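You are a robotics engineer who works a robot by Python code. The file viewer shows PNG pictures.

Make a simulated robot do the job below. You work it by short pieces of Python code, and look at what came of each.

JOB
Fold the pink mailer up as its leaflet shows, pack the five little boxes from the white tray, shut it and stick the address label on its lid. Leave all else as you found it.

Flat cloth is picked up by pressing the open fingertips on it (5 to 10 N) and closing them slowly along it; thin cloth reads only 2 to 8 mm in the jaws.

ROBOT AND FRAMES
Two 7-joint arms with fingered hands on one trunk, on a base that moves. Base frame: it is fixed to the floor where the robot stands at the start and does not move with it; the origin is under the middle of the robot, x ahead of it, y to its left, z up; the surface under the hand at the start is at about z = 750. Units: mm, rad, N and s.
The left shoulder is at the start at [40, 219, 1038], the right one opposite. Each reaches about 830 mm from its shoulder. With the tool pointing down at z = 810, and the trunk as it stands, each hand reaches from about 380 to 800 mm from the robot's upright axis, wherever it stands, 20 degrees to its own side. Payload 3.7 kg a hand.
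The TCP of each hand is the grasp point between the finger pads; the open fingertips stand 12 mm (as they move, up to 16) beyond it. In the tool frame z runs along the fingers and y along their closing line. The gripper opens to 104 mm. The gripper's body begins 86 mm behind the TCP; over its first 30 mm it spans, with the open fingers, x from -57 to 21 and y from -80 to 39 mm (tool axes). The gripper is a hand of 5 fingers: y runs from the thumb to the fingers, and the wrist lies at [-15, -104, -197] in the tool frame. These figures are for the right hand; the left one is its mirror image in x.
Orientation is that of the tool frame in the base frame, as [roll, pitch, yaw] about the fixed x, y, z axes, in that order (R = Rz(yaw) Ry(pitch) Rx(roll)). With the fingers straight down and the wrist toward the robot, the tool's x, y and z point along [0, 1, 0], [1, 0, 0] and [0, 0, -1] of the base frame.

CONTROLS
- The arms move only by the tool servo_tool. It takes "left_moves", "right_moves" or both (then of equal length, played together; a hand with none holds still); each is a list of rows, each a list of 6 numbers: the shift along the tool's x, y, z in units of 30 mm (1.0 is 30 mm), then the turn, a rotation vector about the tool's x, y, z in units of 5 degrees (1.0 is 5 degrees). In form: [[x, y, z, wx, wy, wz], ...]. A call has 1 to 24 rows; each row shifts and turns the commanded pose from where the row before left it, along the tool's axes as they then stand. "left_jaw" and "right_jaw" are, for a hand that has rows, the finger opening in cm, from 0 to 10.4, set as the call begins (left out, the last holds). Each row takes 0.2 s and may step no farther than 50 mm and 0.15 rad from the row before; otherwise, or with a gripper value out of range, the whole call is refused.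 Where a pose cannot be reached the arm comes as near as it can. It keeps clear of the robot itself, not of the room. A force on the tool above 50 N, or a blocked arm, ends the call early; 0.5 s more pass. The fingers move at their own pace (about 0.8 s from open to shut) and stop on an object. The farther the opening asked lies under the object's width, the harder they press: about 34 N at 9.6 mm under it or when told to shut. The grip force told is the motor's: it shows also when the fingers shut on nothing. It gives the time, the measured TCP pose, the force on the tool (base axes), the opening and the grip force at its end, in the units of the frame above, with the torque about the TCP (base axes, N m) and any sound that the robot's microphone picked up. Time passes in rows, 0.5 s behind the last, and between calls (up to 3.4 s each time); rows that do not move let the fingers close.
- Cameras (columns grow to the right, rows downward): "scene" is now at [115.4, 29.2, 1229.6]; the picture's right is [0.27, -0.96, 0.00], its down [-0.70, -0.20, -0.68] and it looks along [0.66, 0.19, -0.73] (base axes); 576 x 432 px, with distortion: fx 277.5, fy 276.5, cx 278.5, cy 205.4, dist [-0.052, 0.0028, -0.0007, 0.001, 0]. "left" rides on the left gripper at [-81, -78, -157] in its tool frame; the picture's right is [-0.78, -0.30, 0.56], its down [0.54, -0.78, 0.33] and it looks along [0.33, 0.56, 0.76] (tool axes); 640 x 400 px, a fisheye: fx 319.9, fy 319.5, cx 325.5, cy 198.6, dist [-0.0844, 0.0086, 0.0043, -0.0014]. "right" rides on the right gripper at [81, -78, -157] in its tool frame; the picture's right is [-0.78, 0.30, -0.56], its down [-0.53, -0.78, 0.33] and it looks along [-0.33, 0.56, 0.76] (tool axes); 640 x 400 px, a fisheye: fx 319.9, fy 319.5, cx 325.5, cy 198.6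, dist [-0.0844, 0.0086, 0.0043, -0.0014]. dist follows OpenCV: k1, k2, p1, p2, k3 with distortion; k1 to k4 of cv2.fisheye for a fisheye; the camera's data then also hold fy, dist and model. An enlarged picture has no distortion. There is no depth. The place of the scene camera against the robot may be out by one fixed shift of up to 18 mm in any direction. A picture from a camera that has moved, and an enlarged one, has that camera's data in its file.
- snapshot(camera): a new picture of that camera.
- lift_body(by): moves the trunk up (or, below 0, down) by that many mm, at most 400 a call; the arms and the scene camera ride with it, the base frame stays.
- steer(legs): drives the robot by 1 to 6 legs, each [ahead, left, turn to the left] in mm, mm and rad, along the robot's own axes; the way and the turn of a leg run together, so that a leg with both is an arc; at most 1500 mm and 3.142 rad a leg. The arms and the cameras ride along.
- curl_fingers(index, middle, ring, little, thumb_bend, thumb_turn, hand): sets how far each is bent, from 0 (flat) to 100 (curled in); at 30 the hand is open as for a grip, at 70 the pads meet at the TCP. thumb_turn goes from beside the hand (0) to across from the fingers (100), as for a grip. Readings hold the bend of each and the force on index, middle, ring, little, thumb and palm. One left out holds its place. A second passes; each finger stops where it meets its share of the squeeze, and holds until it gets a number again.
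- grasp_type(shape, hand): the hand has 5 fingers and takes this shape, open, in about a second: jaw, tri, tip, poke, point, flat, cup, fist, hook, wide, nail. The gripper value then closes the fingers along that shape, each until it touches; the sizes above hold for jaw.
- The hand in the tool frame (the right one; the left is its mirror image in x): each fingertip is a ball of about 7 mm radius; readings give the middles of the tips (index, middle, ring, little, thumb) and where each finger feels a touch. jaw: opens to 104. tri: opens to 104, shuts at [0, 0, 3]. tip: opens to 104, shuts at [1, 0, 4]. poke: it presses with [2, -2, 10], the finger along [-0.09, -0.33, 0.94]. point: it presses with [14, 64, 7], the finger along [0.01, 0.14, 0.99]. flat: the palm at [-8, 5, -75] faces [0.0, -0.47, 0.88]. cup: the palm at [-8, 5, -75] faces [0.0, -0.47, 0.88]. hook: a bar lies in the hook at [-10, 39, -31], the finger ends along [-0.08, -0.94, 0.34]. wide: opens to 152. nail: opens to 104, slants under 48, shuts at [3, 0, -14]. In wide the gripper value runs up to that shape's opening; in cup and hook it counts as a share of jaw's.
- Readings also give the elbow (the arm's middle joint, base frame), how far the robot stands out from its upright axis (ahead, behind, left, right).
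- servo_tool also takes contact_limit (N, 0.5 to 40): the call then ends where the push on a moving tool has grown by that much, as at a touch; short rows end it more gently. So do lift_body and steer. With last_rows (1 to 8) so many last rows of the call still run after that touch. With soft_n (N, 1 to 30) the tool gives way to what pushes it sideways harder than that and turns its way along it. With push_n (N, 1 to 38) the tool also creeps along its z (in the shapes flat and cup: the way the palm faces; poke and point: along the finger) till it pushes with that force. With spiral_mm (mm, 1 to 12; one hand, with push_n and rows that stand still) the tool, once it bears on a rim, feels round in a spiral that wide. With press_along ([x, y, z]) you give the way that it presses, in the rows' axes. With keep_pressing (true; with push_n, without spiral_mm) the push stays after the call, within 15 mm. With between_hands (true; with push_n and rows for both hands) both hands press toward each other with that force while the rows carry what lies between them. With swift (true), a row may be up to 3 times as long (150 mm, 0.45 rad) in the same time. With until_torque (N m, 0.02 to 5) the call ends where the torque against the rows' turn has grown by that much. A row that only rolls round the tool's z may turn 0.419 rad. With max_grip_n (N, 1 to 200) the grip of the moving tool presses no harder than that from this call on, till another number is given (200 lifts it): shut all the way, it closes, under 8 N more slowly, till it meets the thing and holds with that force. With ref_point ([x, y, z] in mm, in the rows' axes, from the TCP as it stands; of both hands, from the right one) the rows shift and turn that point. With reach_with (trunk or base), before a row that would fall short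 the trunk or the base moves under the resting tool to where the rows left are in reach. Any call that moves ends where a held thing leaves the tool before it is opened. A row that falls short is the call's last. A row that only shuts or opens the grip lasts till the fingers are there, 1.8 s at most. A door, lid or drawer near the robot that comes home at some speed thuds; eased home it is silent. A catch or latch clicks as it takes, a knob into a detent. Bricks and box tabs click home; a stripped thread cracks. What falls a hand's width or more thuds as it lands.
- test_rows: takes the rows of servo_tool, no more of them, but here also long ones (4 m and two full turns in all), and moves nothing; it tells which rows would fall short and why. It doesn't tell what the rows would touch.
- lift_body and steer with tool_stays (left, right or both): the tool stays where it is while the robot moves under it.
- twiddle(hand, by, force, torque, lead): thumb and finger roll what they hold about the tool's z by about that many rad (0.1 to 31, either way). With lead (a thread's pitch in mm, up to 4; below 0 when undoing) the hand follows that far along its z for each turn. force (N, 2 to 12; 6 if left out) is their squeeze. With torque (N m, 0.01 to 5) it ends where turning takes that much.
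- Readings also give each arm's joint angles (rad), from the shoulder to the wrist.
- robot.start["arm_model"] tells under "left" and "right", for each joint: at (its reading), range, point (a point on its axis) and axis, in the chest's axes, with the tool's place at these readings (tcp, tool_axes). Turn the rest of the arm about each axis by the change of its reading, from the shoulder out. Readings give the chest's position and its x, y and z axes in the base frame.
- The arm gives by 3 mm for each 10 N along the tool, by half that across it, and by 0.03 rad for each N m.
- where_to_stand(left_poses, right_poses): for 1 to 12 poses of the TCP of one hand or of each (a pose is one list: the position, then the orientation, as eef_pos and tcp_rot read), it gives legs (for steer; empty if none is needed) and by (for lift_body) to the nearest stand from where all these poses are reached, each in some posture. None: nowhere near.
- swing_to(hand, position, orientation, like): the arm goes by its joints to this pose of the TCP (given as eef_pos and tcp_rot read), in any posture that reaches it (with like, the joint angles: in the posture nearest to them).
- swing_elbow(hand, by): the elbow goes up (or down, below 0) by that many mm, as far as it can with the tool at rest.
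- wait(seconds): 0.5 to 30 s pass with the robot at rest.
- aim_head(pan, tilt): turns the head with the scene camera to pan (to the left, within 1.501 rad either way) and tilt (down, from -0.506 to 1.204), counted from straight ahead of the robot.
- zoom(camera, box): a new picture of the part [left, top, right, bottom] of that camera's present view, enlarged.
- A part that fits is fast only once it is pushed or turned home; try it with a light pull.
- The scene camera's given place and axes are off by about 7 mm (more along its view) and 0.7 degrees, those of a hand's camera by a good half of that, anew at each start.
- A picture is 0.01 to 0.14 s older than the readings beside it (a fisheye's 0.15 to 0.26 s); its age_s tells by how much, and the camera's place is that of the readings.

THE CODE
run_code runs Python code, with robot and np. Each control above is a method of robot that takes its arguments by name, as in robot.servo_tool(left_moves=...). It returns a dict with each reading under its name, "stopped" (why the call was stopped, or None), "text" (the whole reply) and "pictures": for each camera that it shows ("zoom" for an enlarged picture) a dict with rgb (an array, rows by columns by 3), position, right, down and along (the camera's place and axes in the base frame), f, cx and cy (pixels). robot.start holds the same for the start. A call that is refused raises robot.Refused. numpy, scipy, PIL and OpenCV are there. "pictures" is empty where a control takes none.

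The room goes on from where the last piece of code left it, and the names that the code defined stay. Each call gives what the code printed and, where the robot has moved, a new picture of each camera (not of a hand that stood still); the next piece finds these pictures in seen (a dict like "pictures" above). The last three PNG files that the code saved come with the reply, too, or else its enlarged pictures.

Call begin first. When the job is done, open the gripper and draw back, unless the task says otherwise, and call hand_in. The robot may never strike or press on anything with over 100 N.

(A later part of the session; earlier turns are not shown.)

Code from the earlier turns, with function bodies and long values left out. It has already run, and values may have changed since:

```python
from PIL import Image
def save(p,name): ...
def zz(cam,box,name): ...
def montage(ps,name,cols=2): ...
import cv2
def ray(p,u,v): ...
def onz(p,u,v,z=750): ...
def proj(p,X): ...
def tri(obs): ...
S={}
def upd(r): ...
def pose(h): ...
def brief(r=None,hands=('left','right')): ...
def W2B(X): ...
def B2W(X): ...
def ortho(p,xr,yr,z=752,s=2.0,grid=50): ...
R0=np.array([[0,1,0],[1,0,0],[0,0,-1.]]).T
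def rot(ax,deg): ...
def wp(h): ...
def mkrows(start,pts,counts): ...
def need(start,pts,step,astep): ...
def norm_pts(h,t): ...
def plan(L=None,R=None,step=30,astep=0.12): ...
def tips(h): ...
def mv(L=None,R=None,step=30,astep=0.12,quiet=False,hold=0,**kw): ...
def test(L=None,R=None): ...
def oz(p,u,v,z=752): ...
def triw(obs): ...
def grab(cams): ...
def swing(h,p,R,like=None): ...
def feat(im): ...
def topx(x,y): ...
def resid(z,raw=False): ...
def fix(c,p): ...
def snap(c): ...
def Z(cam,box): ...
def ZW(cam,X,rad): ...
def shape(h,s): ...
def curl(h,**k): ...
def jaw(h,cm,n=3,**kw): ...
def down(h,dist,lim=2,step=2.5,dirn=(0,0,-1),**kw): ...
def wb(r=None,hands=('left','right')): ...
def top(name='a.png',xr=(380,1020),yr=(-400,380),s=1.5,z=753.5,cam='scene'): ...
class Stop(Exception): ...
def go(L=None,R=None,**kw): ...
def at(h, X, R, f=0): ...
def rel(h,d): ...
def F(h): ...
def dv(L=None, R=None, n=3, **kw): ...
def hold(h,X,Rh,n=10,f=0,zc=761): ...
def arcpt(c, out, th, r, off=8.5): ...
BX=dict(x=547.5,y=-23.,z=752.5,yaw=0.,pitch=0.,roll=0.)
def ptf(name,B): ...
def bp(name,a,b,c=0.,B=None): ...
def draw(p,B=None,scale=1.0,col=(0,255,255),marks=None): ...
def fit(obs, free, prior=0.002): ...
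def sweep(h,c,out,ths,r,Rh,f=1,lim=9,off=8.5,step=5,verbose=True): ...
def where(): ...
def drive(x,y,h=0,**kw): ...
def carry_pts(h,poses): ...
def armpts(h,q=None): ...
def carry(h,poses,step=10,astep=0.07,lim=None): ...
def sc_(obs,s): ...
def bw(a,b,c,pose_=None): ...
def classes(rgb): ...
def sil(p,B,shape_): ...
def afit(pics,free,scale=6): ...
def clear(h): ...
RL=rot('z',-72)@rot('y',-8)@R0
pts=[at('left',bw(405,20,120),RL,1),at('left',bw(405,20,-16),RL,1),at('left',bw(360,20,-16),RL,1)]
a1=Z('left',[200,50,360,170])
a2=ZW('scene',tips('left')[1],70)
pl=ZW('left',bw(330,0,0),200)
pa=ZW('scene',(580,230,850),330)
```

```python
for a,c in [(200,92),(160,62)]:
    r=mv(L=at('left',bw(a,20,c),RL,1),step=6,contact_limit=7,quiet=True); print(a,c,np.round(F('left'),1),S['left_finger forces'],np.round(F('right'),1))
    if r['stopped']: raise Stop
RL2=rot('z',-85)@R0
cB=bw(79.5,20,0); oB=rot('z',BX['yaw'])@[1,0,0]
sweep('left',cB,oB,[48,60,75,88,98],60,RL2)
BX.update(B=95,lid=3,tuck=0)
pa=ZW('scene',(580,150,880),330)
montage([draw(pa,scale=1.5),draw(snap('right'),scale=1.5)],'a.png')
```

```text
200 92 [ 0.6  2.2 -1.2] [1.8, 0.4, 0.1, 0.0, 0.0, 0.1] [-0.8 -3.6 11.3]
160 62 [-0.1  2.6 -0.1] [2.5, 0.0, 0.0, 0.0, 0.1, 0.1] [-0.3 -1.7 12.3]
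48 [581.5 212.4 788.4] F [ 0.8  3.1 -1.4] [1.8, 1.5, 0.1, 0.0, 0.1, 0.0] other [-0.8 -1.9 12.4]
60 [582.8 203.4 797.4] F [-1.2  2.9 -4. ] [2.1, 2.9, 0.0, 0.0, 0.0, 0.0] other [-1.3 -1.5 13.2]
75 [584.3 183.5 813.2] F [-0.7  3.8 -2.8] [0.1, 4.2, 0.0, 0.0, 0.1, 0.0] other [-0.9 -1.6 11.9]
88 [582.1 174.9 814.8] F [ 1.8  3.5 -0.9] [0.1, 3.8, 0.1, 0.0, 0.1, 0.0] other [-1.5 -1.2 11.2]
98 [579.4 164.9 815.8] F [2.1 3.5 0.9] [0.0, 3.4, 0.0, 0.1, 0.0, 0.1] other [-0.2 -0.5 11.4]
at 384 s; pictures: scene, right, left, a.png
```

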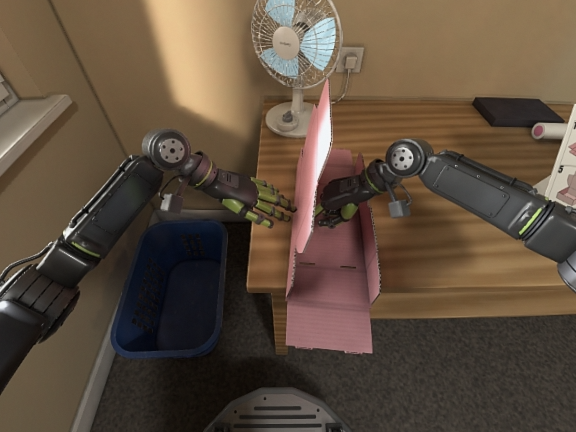

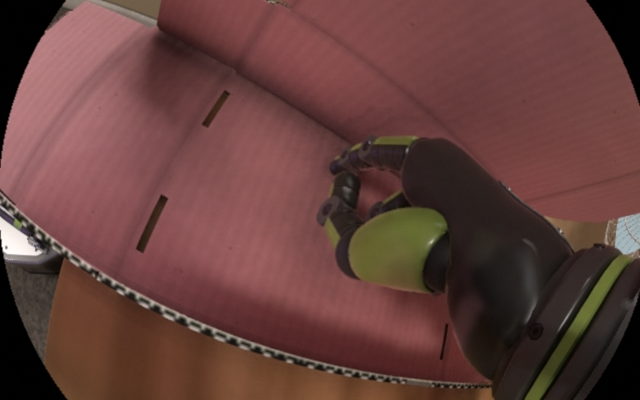

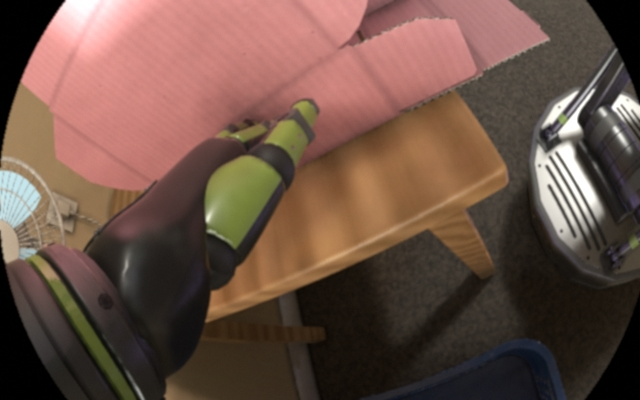

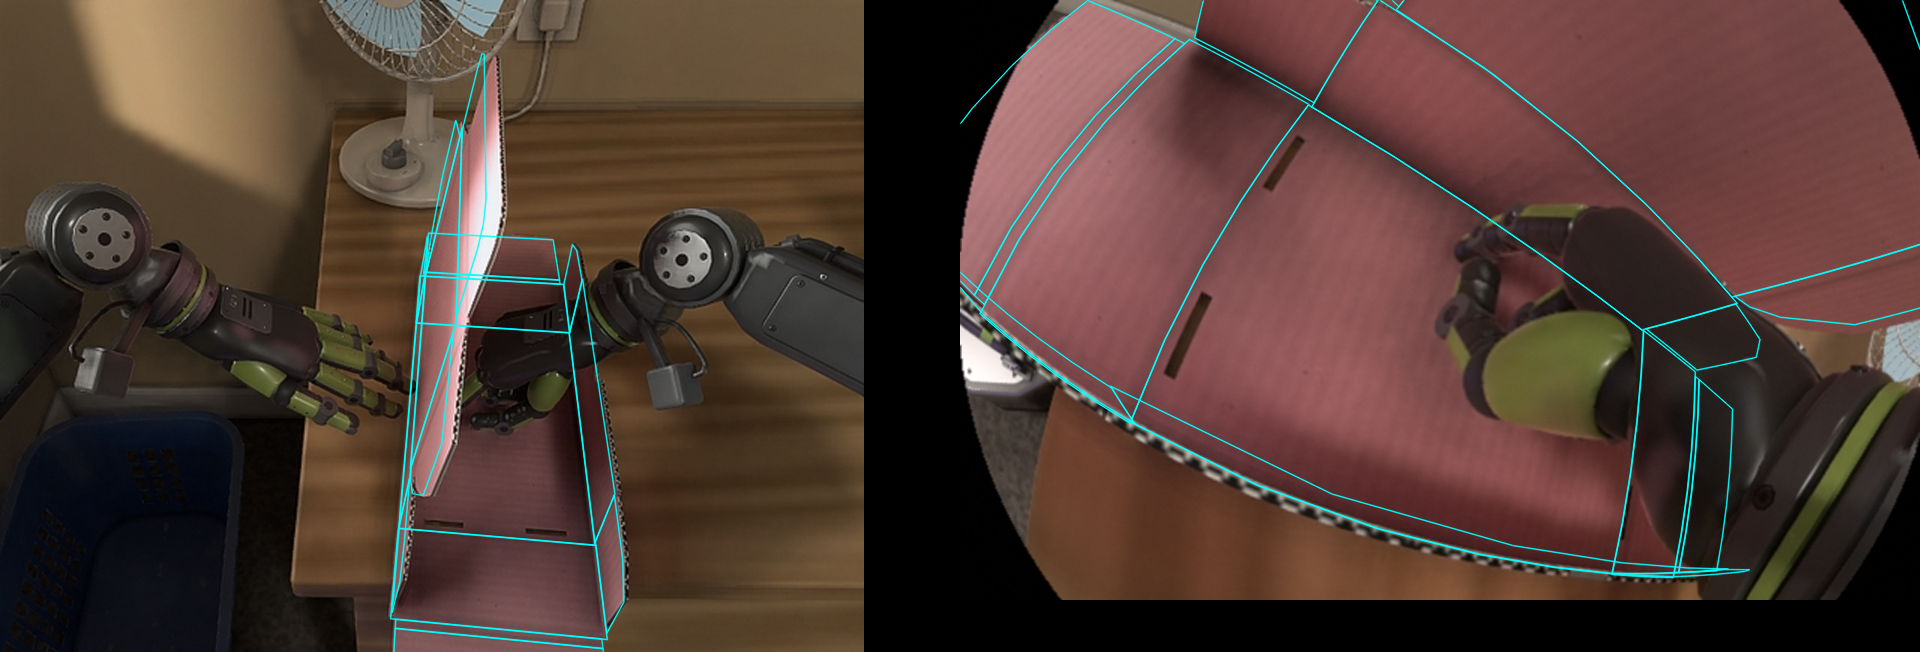

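```python
sweep('left',cB,oB,[80,62,50],60,RL2,verbose=False)
go(R=rel('right',[0,-20,130]),step=20)
shape('right','jaw'); jaw('right',7.0,n=5)
RR=rot('z',BX['yaw']-3)@R0
go(R=(bw(-76,12,130),RR),step=20); print(S['right_fingertips'])
go(R=(bw(-76,12,24),RR),step=15)
down('right',20,lim=2.5,step=2,quiet=True)
r=upd(robot.servo_tool(right_moves=[[0]*6]*6,push_n=12,keep_pressing=True)); wb(r,('right',)); print(tips('right'))
sweep('left',cB,oB,[75,90,105,115,124],58,RL2)
BX.update(B=124,lid=3,tuck=0)
pa=ZW('scene',(580,100,860),330)
montage([draw(pa,scale=1.5),draw(snap('left'),scale=1.5)],'a.png')
```

```text
[[6.4, 42.1, 4.3], [-10.5, 42.1, 4.3], [-28.3, 41.6, 0.4], [-43.1, 43.3, -13.7], [0.4, -43.0, 2.6]]
STOP: stopped in row 9 (right hand): the force on the tool changed by as much as was asked; the commanded pose now l
R [570.6   6.  765.1] z [ 0.  0. -1.] y [0.15 0.99 0.  ] F [ 0.  -0.5  1.4] w 68.7 ff [0.0, 1.2, 0.0, 0.0, 0.0, 0.0]
R [570.9   8.5 763. ] z [ 0.01  0.02 -1.  ] y [0.16 0.99 0.02] F [-3.5 -1.3 12.1] w 68.3 ff [0.0, 11.8, 0.0, 0.1, 0.0, 0.0]
[[571.189  51.121 759.416]
 [586.812  48.136 760.17 ]
 [605.36   45.151 763.445]
 [620.15   44.285 777.632]
 [563.841 -33.89  759.642]]
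75 [583.  189.8 805. ] F [-0.4  2.  -1.9] [0.1, 2.1, 0.1, 0.0, 0.1, 0.0] other [-3.9 -3.1 11.7]
90 [578.4 170.6 816.3] F [ 0.6  3.1 -1.3] [0.1, 2.8, 0.0, 0.1, 0.0, 0.1] other [-2.9 -2.8 11.8]
105 [578.8 156.6 813.7] F [0.4 3.6 0.8] [0.0, 3.0, 0.0, 0.1, 0.0, 0.0] other [-1.7 -2.3 12.6]
115 [578.3 149.5 804.1] F [-0.7  2.1  3. ] [0.0, 2.8, 0.1, 0.1, 0.1, 0.1] other [-3.2 -2.  11.8]
124 [579.  144.  802.2] F [1.8 3.7 1.2] [0.1, 3.8, 0.0, 0.1, 0.0, 0.0] other [-1.9 -1.2 11.7]
at 405 s; pictures: scene, right, left, a.png
```

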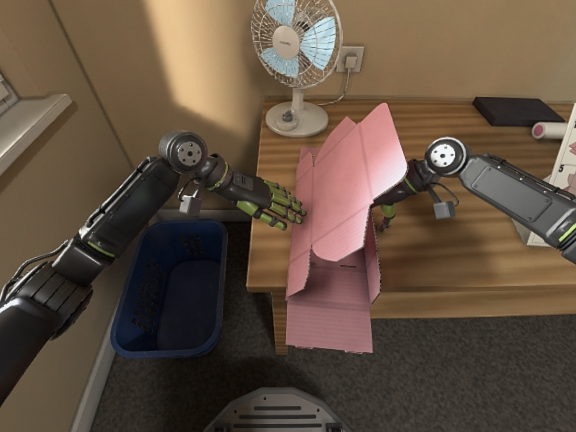

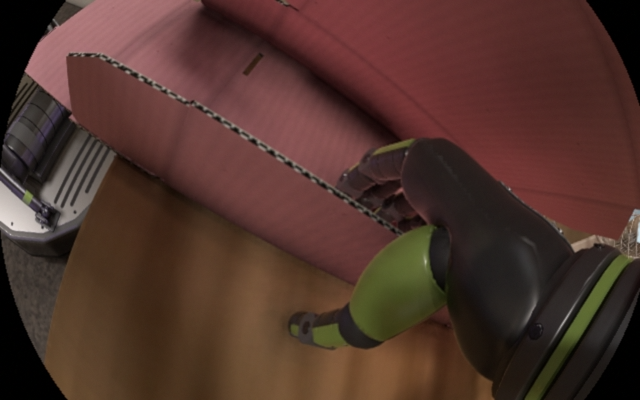

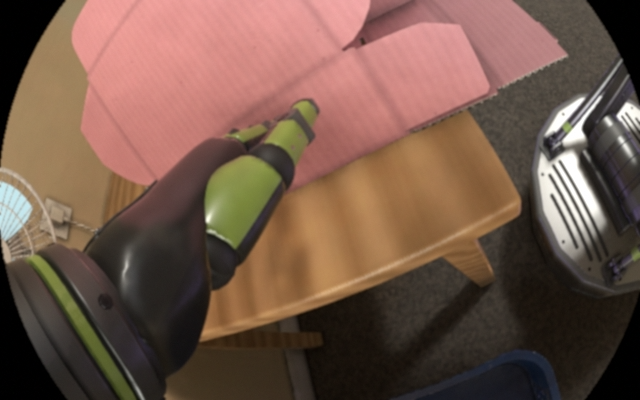

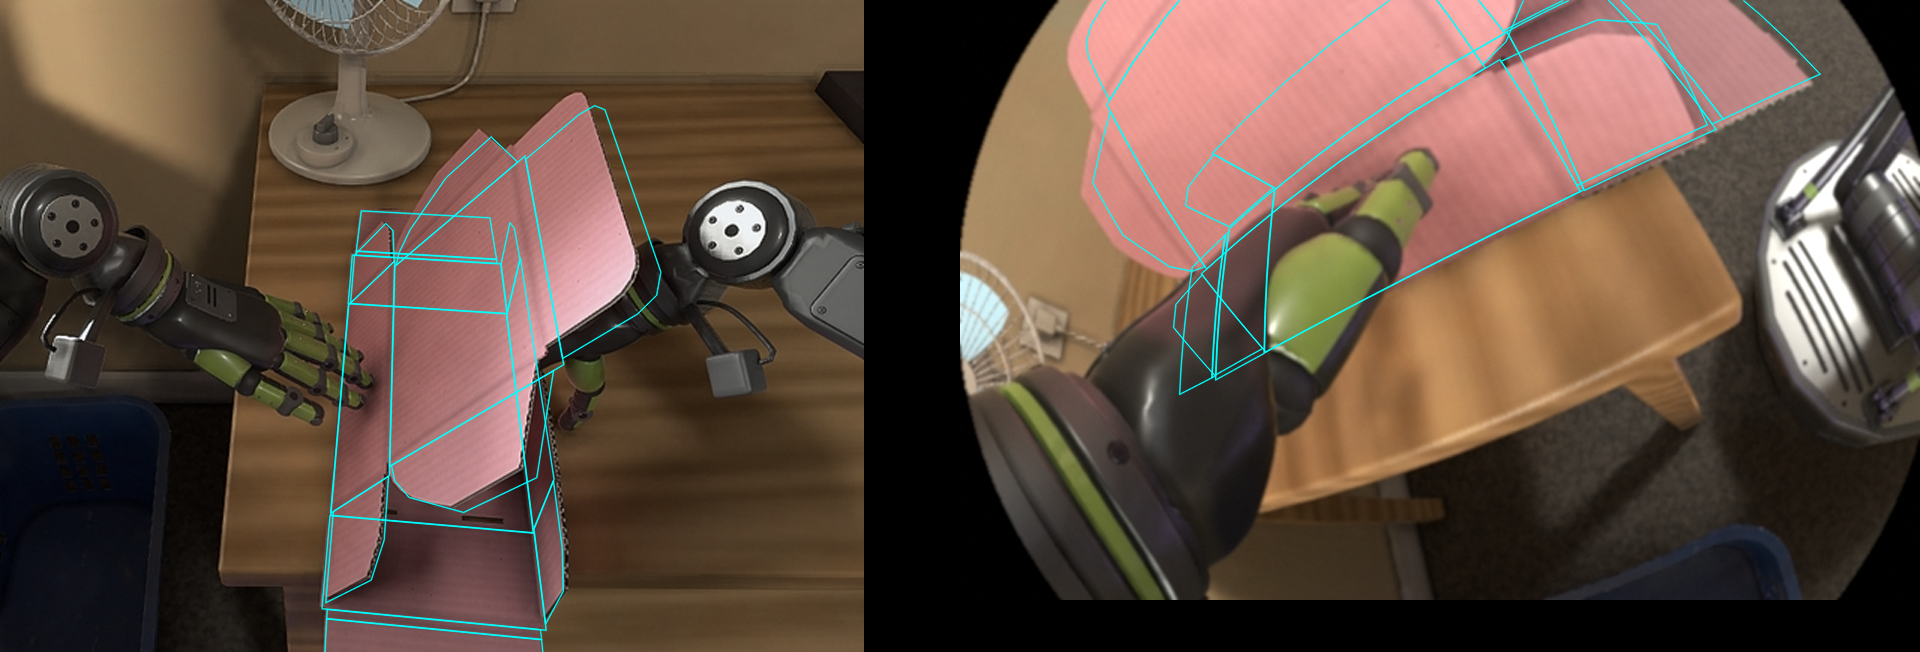

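```python
def ang(c,out,X,off=8.5):
    d=np.array(X)-c; h=d@np.array(out); v=d[2]; r=np.hypot(h,v)
    return round(float(np.degrees(np.arctan2(v,h)+np.arcsin(off/r))),1),round(float(r),1)
sweep('left',cB,oB,[129,133],58,RL2); print(ang(cB,oB,tips('left')[1]))
sweep('left',cB,oB,[110,90,70],58,RL2,verbose=False)
go(L=rel('left',[-20,50,60]),step=20)
BX.update(B=88,lid=3,tuck=0)
pa=ZW('scene',(580,100,860),330); pl=ZW('left',bw(80,0,130),220); pr=ZW('right',bw(80,0,100),220)
afit([pa,pl],['x','y','yaw','B','lid','F'])
montage([draw(pa),draw(pl),draw(pr)],'a.png',cols=3)
```

```text
129 [572.2 132.1 804.8] F [1.3 4.3 0.9] [0.0, 3.7, 0.0, 0.0, 0.0, 0.0] other [-1.4 -1.4 11.6]
133 [573.9 128.9 804.8] F [-2.6  1.2  2.8] [0.1, 3.2, 0.0, 0.0, 0.0, 0.0] other [ 0.2 -1.5 11.3]
(132.2, 63.5)
{'x': 595.9, 'y': 84.6, 'yaw': 84.3, 'B': 91.3, 'lid': 3.6, 'F': 88.7} cost 5436
at 412 s; pictures: scene, left, a.png
```

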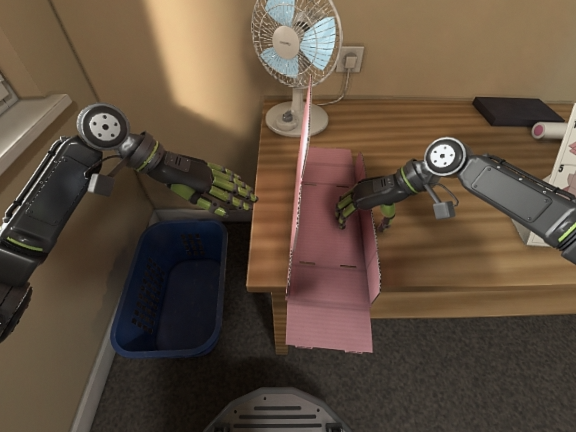

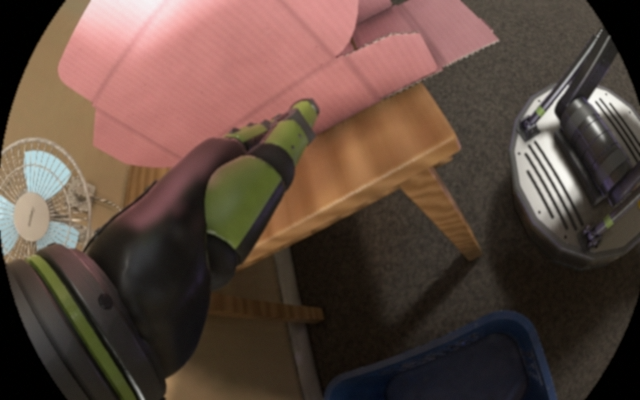

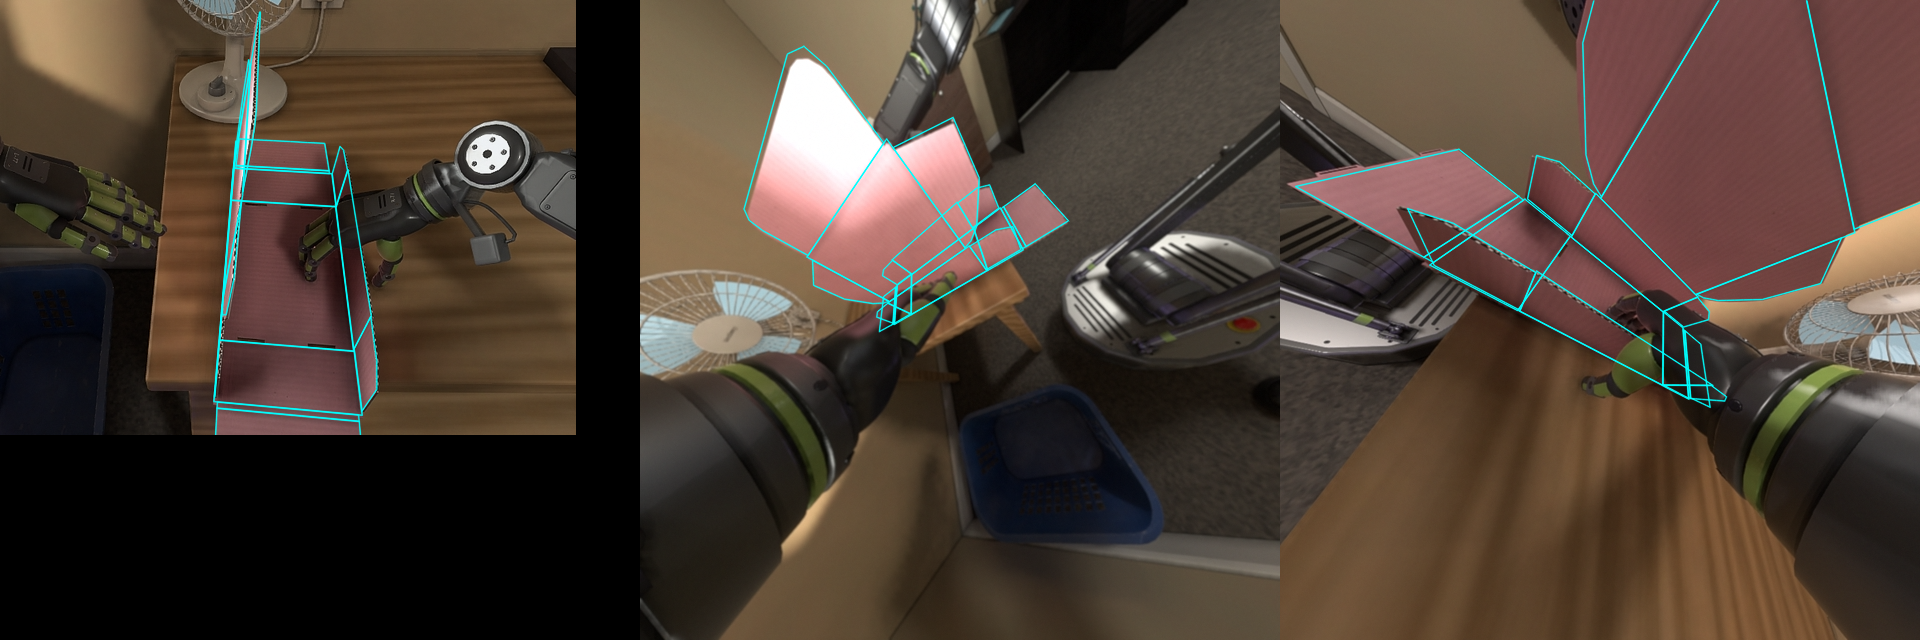

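```python
p1=ZW('scene',bw(79,0,190),230); p2=ZW('scene',bw(0,150,40),130); p3=ZW('right',bw(0,150,60),110)
Image.fromarray(draw(p1,scale=2)).save('a.png'); Image.fromarray(cv2.resize(p2['rgb'],None,fx=2,fy=2,interpolation=cv2.INTER_CUBIC)).save('b.png'); Image.fromarray(draw(p3,scale=1.5)).save('c.png')
```

```text
at 412 s; pictures: a.png, b.png, c.png
```

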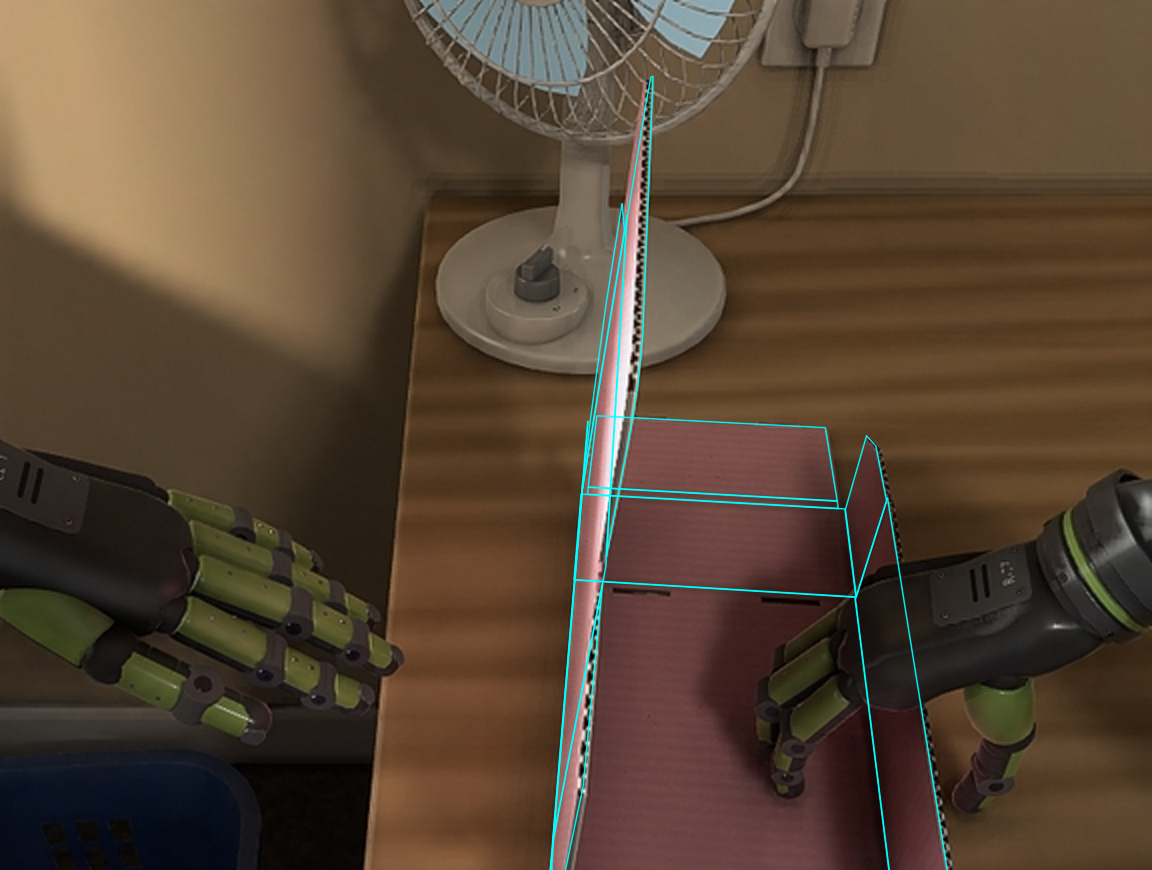

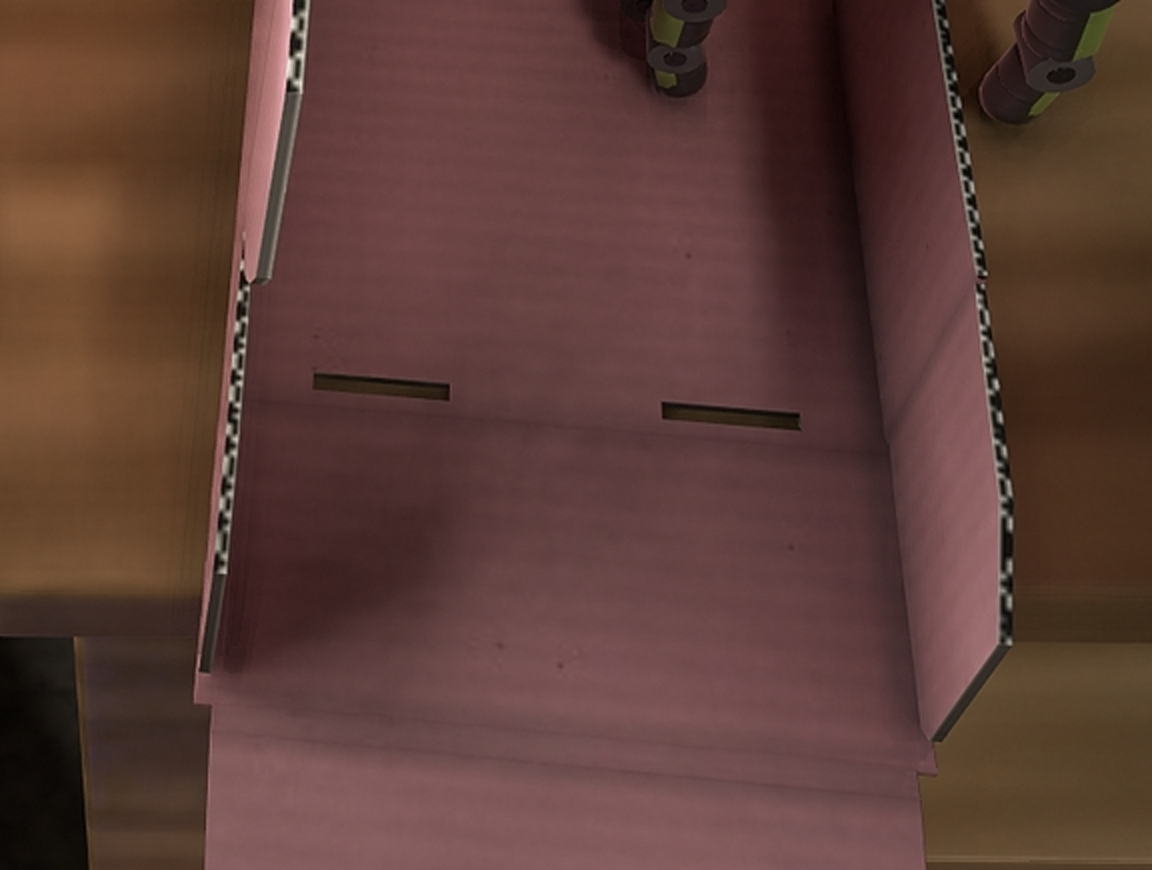

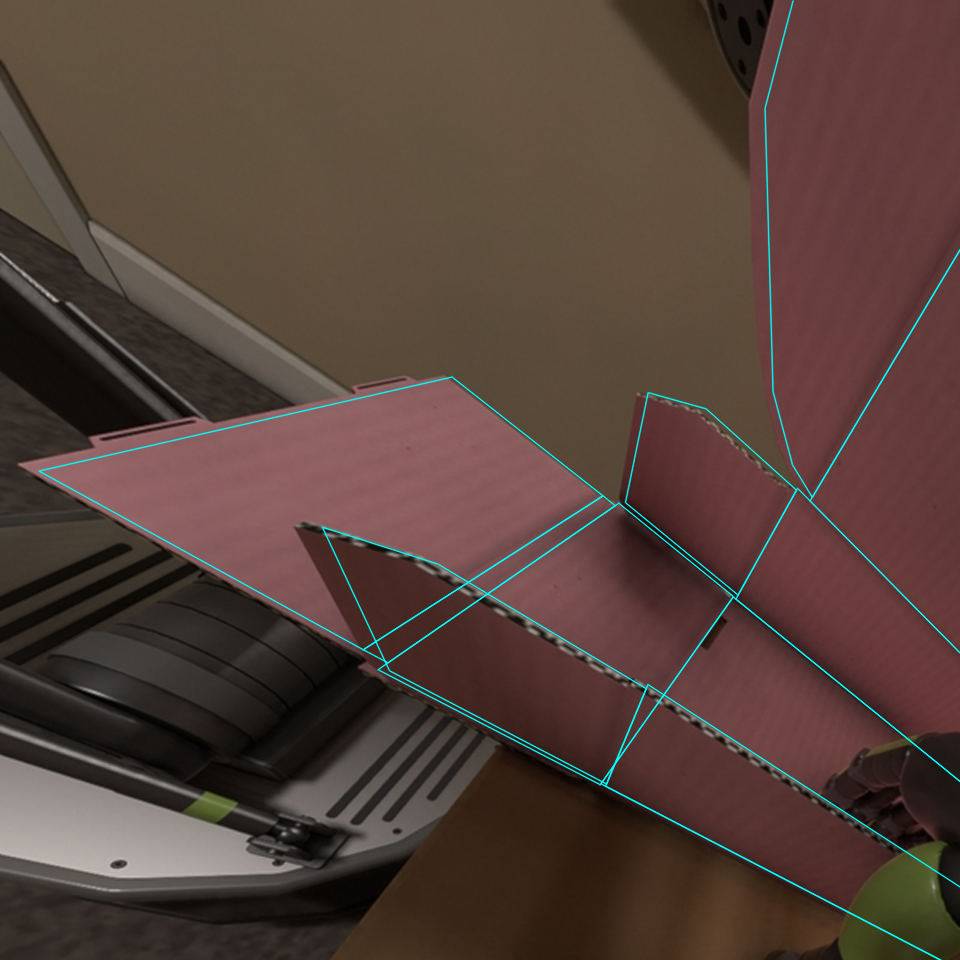

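```python
fit(sc_([(p2,315,381,'base',58.5,117),(p2,450,392,'base',26,117),(p2,662,410,'base',-26,117),(p2,800,422,'base',-58.5,117),(p2,243,285,'B',154,120),(p2,982,280,'F',-154,120),
 (p2,1006,643,'FL',-137,195),(p2,936,740,'FL',-82,195),(p2,206,670,'BL',83,195),(p2,220,573,'BL',137,195),(p2,196,702,'oL',80,198.5),(p2,937,775,'oL',-80,198.5),(p1,648,85,'tuck',379,-88),(p1,632,392,'tuck',379,88),(p1,641,592,'base',42,-117),(p1,790,601,'base',-42,-117)],2),['x','y','yaw','B','F','lid'])
```

```text
{'x': 591.4, 'y': 85.1, 'yaw': 84.7, 'B': 92.5, 'F': 89.2, 'lid': 1.6} res [ 2.4  2.2  1.9  1.5 12.9  0.8  1.   2.8  4.1  1.8  2.1  0.6  1.5 13.1  2.5  2.2]
at 412 s; pictures: none, as the robot has not moved
```

```python
BX.update(B=92,lid=2,F=89)
go(L=((540,400,1000),rot('z',-80)@R0),step=30)
shape('left','tip'); upd(robot.wait(seconds=1.5))
RL=rot('z',-85)@R0
go(L=[at('left',bw(250,20,350),RL),at('left',bw(40,20,345),RL)],step=25); print(clear('left'))
go(L=at('left',bw(40,20,276),RL),step=12)
cB=bw(79.5,20,0); oB=rot('z',BX['yaw'])@[1,0,0]
sweep('left',cB,oB,[90,75,60,50,42],275,RL,f=0,off=-8.5,step=8)
pa=ZW('scene',bw(150,0,120),260); save(pa,'a.png')
sweep('left',cB,oB,[60,80,97],275,RL,f=0,off=-8.5,step=10,verbose=False)
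go(L=rel('left',[0,0,60]),step=15)
BX.update(B=88,lid=-2)
p1=ZW('scene',bw(79,0,150),260); Image.fromarray(draw(p1,scale=2)).save('b.png')
```

```text
{'leaf': 547, 'fan': 255, 'sill': 304, 'elbow': [423.0, 471.0, 1126.0]}
90 [ 578.8  158.  1027.6] F [0.3 0.5 0.5] [0.0, 0.1, 0.1, 0.1, 0.0, 0.0] other [-1.1 -0.8 11.5]
75 [ 584.2  228.1 1020. ] F [-0.3  0.   0.2] [0.2, 0.0, 0.0, 0.0, 0.1, 0.0] other [-0.2 -1.5 11.9]
60 [592.9 295.  994.8] F [ 1.2  0.5 -0.4] [0.1, 0.1, 0.0, 0.0, 0.0, 0.0] other [-1.  -1.1 13.7]
50 [594.9 336.2 968.9] F [ 0.3 -1.3 -0.6] [0.2, 0.1, 0.1, 0.1, 0.1, 0.0] other [-2.  -1.1 12.3]
42 [597.1 366.  945.5] F [0.  0.1 1. ] [0.2, 0.0, 0.1, 0.0, 0.1, 0.0] other [-1.  -0.7 11.1]
at 450 s; pictures: scene, left, a.png, b.png
```

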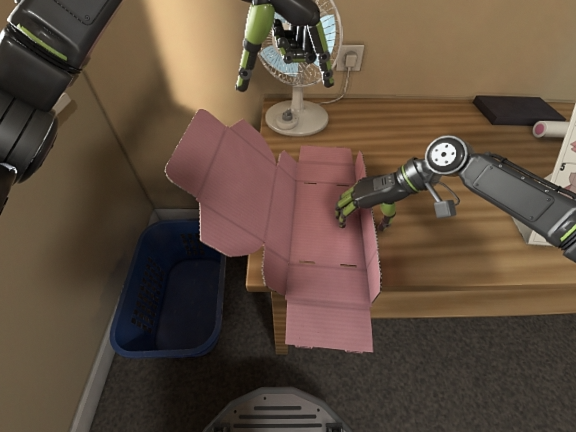

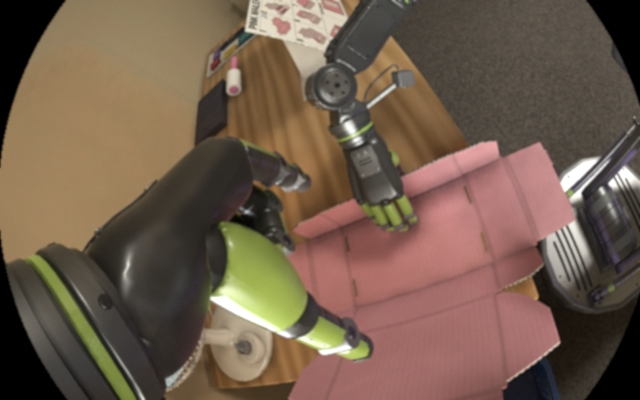

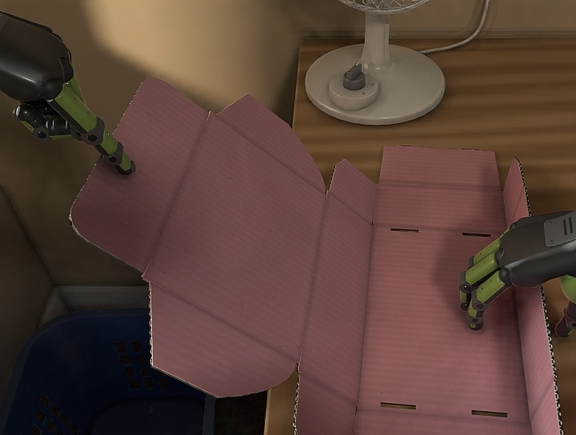

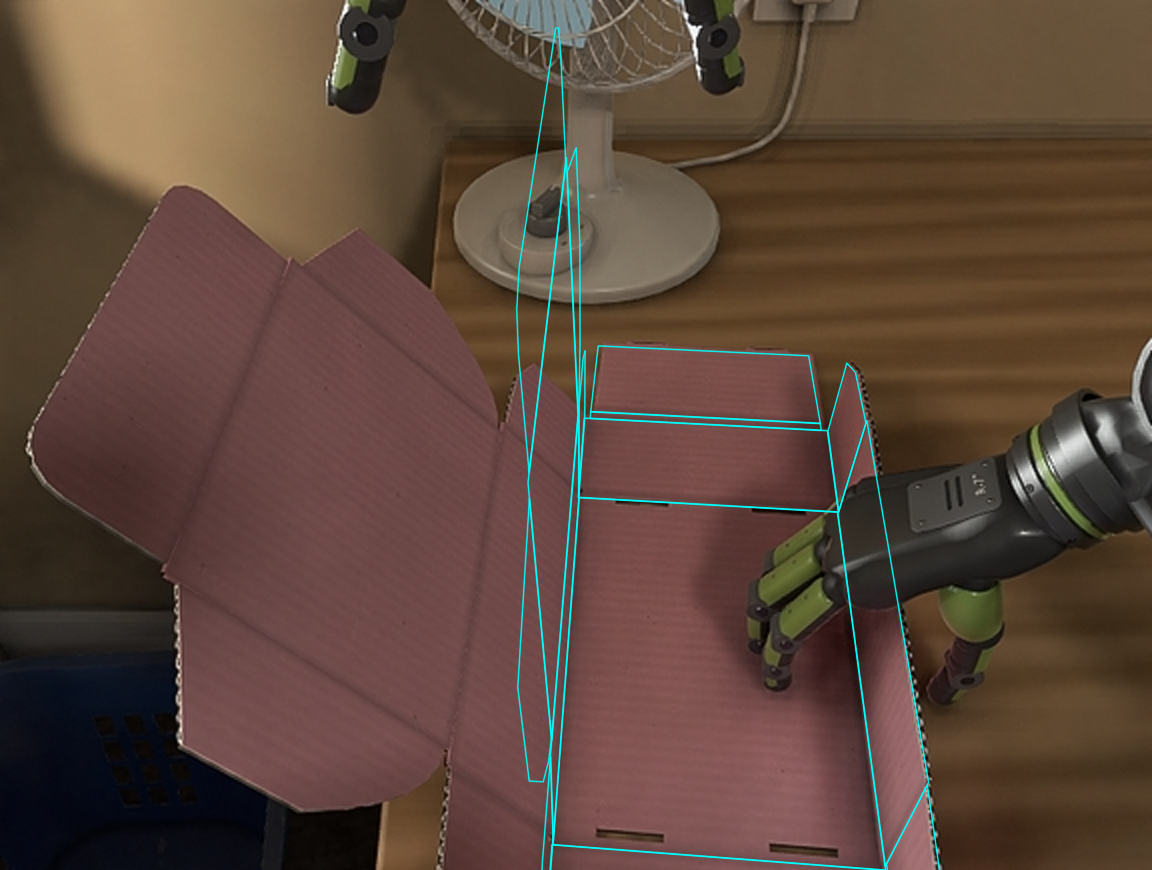

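```python
BX.update(B=58,lid=-8,tuck=0)
ob=sc_([(p1,500,430,'B',154,-112),(p1,448,750,'B',154,112),(p1,291,259,'lid',309.5,-112),(p1,163,574,'lid',309.5,112),(p1,358,229,'dR',280,-178),(p1,180,745,'dL',280,178),(p1,630,836,'base',42,117),(p1,803,851,'base',-42,117),(p1,642,502,'base',42,-117),(p1,779,510,'base',-42,-117)],2)
fit(ob,['x','y','yaw','B','lid'])
keep=dict(BX)
fit([(pa,326,193,'B',154,-112),(pa,299,360,'B',154,112),(pa,210,111,'lid',309.5,-112),(pa,143,275,'lid',309.5,112),(pa,249,95,'dR',280,-178),(pa,152,367,'dL',280,178)],['B','lid'])
BX.update(keep)
```

```text
{'x': 593.7, 'y': 83.6, 'yaw': 84.2, 'B': 48.1, 'lid': -2.8} res [1.  0.7 1.2 0.9 1.4 0.9 0.3 1.  0.7 1. ]
{'B': 44.9, 'lid': -3.9} res [2.1 2.  0.4 0.9 3.7 2. ]
at 450 s; pictures: none, as the robot has not moved
```

```python
go(L=[((540,430,1090),rot('z',-80)@R0),((520,520,1000),rot('z',-75)@R0)],step=30); print(clear('left'))
shape('left','flat'); upd(robot.wait(seconds=1.5))
cB=bw(79.5,20,0); oB=rot('z',BX['yaw'])@[1,0,0]
RL=rot('z',-75)@rot('y',-5)@R0
go(L=at('left',bw(350,20,200),RL,1),step=25); print(clear('left'))
go(L=at('left',bw(300,20,70),RL,1),step=25); print(clear('left'))
go(L=at('left',bw(190,20,50),RL,1),step=15)
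sweep('left',cB,oB,[45,65,85,100,112,122,128],58,RL2); print(ang(cB,oB,tips('left')[1]))
sweep('left',cB,oB,[110,90,70],58,RL2,verbose=False)
go(L=rel('left',[-20,50,60]),step=20)
BX.update(B=87,lid=0)
p1=ZW('scene',bw(79,0,150),260); Image.fromarray(draw(p1,scale=2)).save('b.png')
```

```text
{'leaf': 864, 'fan': 409, 'sill': 80, 'elbow': [268.0, 695.0, 1042.0]}
{'leaf': 864, 'fan': 379, 'sill': 93, 'elbow': [281.0, 681.0, 1012.0]}
{'leaf': 809, 'fan': 366, 'sill': 102, 'elbow': [264.0, 673.0, 961.0]}
45 [586.5 211.6 787.6] F [-0.8  0.2  0.7] [0.0, 0.0, 0.2, 0.0, 0.0, 0.1] other [-1.3 -0.6 12.1]
65 [584.6 196.7 799.3] F [-0.2  1.6 -0.6] [0.0, 1.0, 0.1, 0.0, 0.0, 0.1] other [-0.5 -1.7 11.6]
85 [582.3 177.6 809. ] F [-0.2  2.1 -1.1] [0.0, 1.7, 0.0, 0.0, 0.0, 0.0] other [-0.2 -0.4 10.8]
100 [581.9 163.9 815.2] F [-0.3  2.4 -0.2] [0.0, 2.1, 0.1, 0.0, 0.0, 0.0] other [-0.7 -1.3 11.4]
112 [581.4 150.6 810.3] F [-0.4  2.3  0. ] [0.0, 2.4, 0.0, 0.1, 0.1, 0.0] other [ 0.3 -0.5 11.2]
122 [579.8 142.6 805.4] F [-0.3  2.8  2.1] [0.0, 3.4, 0.1, 0.0, 0.0, 0.1] other [-0.3 -1.5 11.4]
128 [579.5 135.9 804.1] F [1.1 1.8 2.6] [0.0, 3.1, 0.1, 0.0, 0.1, 0.1] other [-1.3 -1.3 11. ]
(127.5, 59.1)
at 480 s; pictures: scene, left, b.png
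```

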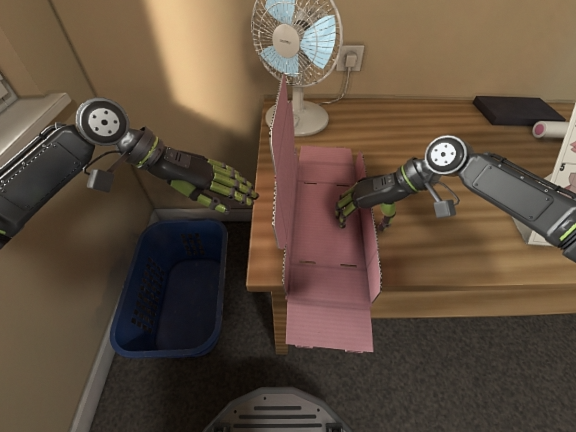

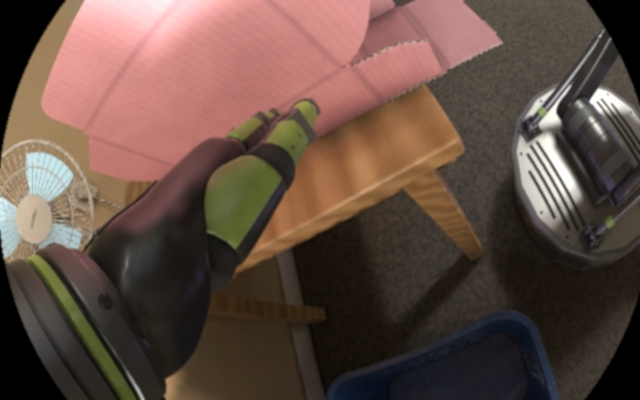

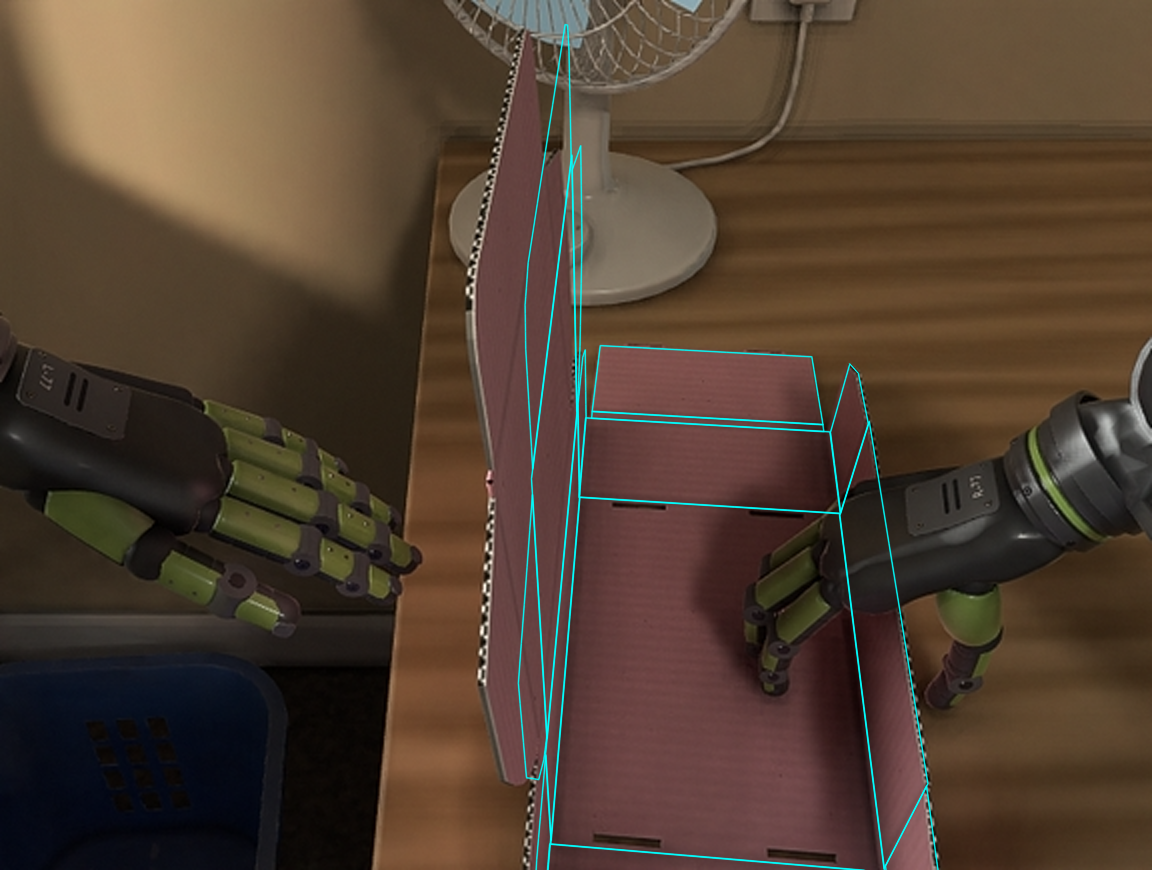

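```python
go(L=at('left',arcpt(cB,oB,72,58),RL2,1),step=20)
sweep('left',cB,oB,[100,120,128,131],58,RL2); print(ang(cB,oB,tips('left')[1]))
sweep('left',cB,oB,[110,90,70],58,RL2,verbose=False)
go(L=rel('left',[-40,60,70]),step=20)
go(L=((400,330,900),rot('z',-50)@R0),step=25)
def finger(h,idx=15):
    curl(h,index=idx,middle=100,ring=100,little=100,thumb_bend=0,thumb_turn=90); upd(robot.wait(seconds=1.5)); print(S[h+'_bend'],S[h+'_fingertips'])
finger('left')
BX.update(B=88,lid=-1)
p1=ZW('scene',bw(79,0,150),260); Image.fromarray(draw(p1,scale=1.5)).save('b.png')
save(ZW('scene',wp('left')[0]+[0,0,50],150),'a.png')
```

```text
100 [581.8 164.  811.1] F [-0.3  1.2 -1. ] [0.0, 1.4, 0.0, 0.0, 0.0, 0.1] other [-0.5 -1.3 11.6]
120 [578.5 143.  806.7] F [0.2 2.5 0.8] [0.1, 2.4, 0.0, 0.1, 0.0, 0.1] other [ 0.3 -1.3 10.7]
128 [579.  136.3 805.1] F [-0.7  3.4  0.7] [0.0, 2.9, 0.0, 0.0, 0.1, 0.0] other [ 0.2 -1.7 11.1]
131 [581.  132.3 803.5] F [-0.1  3.1  0.6] [0.0, 3.2, 0.1, 0.1, 0.0, 0.0] other [-0.5 -1.  11. ]
(130.5, 60.4)
[16.0, 86.0, 88.0, 86.0, 2.0, 87.0] [[-8.8, 78.4, -8.9], [9.6, -22.0, -27.6], [23.3, -24.5, -38.1], [38.1, -18.2, -40.1], [-16.8, -79.6, -8.9]]
at 496 s; pictures: scene, left, b.png, a.png
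```

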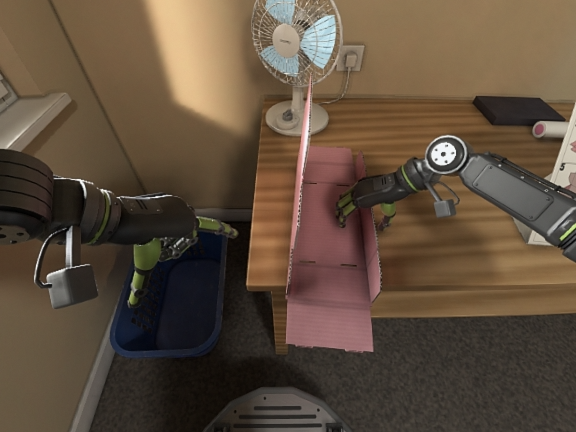

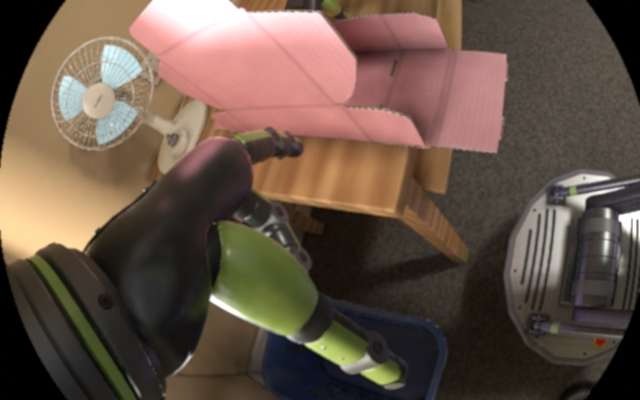

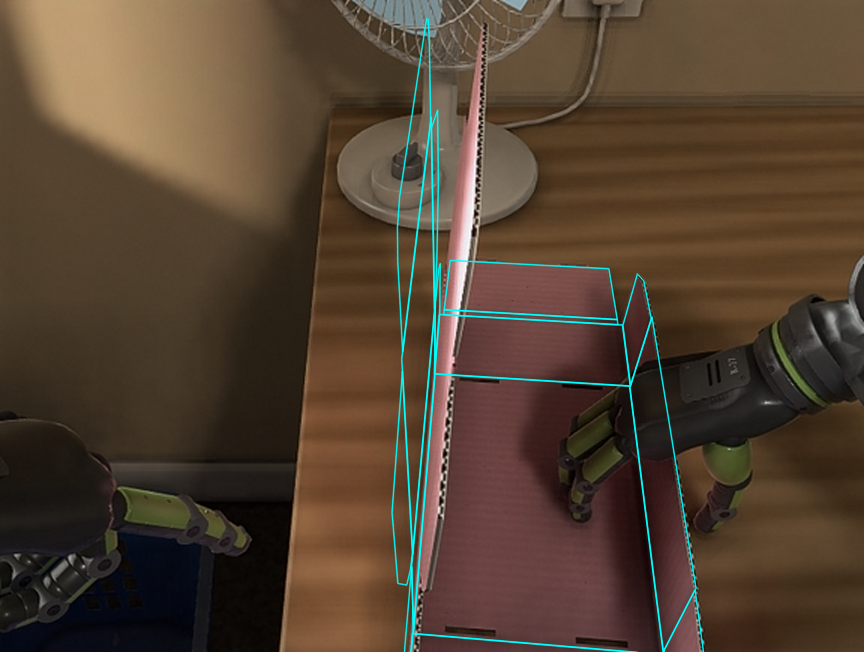

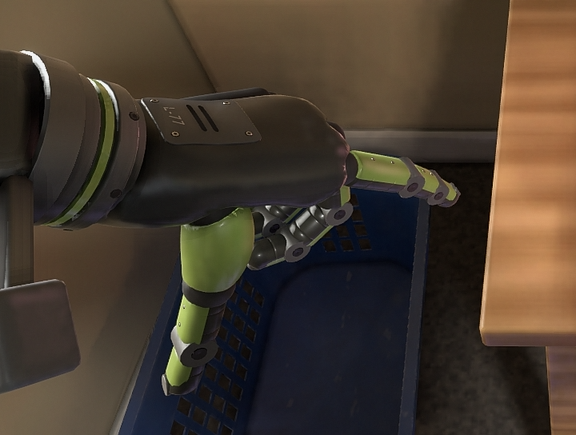

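```python
BX.update(B=92,lid=1)
go(R=rel('right',[0,0,125]),step=20)
RR=rot('z',BX['yaw']-90+28)@R0
go(R=(bw(-25,-30,135),RR),step=20)
shape('right','wide'); jaw('right',13.0,n=6); print(S['right_fingertips'])
def local(X): return (np.array(X)-[BX['x'],BX['y'],752.5])@rot('z',BX['yaw'])
go(R=(bw(-12,-30,110),RR),step=20); print(local(tips('right')))
go(R=(bw(-12,-30,14),RR),step=15)
down('right',24,lim=2.5,step=2,quiet=True)
r=upd(robot.servo_tool(right_moves=[[0]*6]*6,push_n=14,keep_pressing=True)); wb(r,('right',)); print(local(tips('right')))
p1=ZW('scene',bw(0,30,50),230); Image.fromarray(draw(p1,scale=1.5)).save('b.png')
```

```text
[[5.6, 72.3, -5.3], [-10.7, 72.3, -4.7], [-27.0, 73.6, -8.5], [-42.9, 68.8, -28.8], [0.4, -72.0, -5.9]]
[[  27.37   -91.134  115.64 ]
 [  12.956  -98.749  115.089]
 [  -0.837 -107.51   118.937]
 [ -17.078 -110.676  139.288]
 [ -44.634   34.024  116.341]]
STOP: stopped in row 8 (right hand): the force on the tool changed by as much as was asked; the commanded pose now l
R [622.8  68.4 755.6] z [ 0.  0. -1.] y [0.92 0.38 0.  ] F [-0.4  0.3  0.6] w 130.1 ff [0.1, 0.7, 0.0, 0.0, 0.1, 0.0]
R [624.5  69.4 753.9] z [ 0.02  0.01 -1.  ] y [0.93 0.38 0.02] F [-4.3 -1.1 13.7] w 130.3 ff [0.1, 9.7, 0.0, 0.0, 4.4, 0.0]
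[[  27.924  -93.056    8.121]
 [  13.804 -101.427    6.919]
 [  -0.243 -109.522   11.313]
 [ -16.733 -112.446   31.499]
 [ -45.53    32.647    6.065]]
at 510 s; pictures: scene, right, b.png
```

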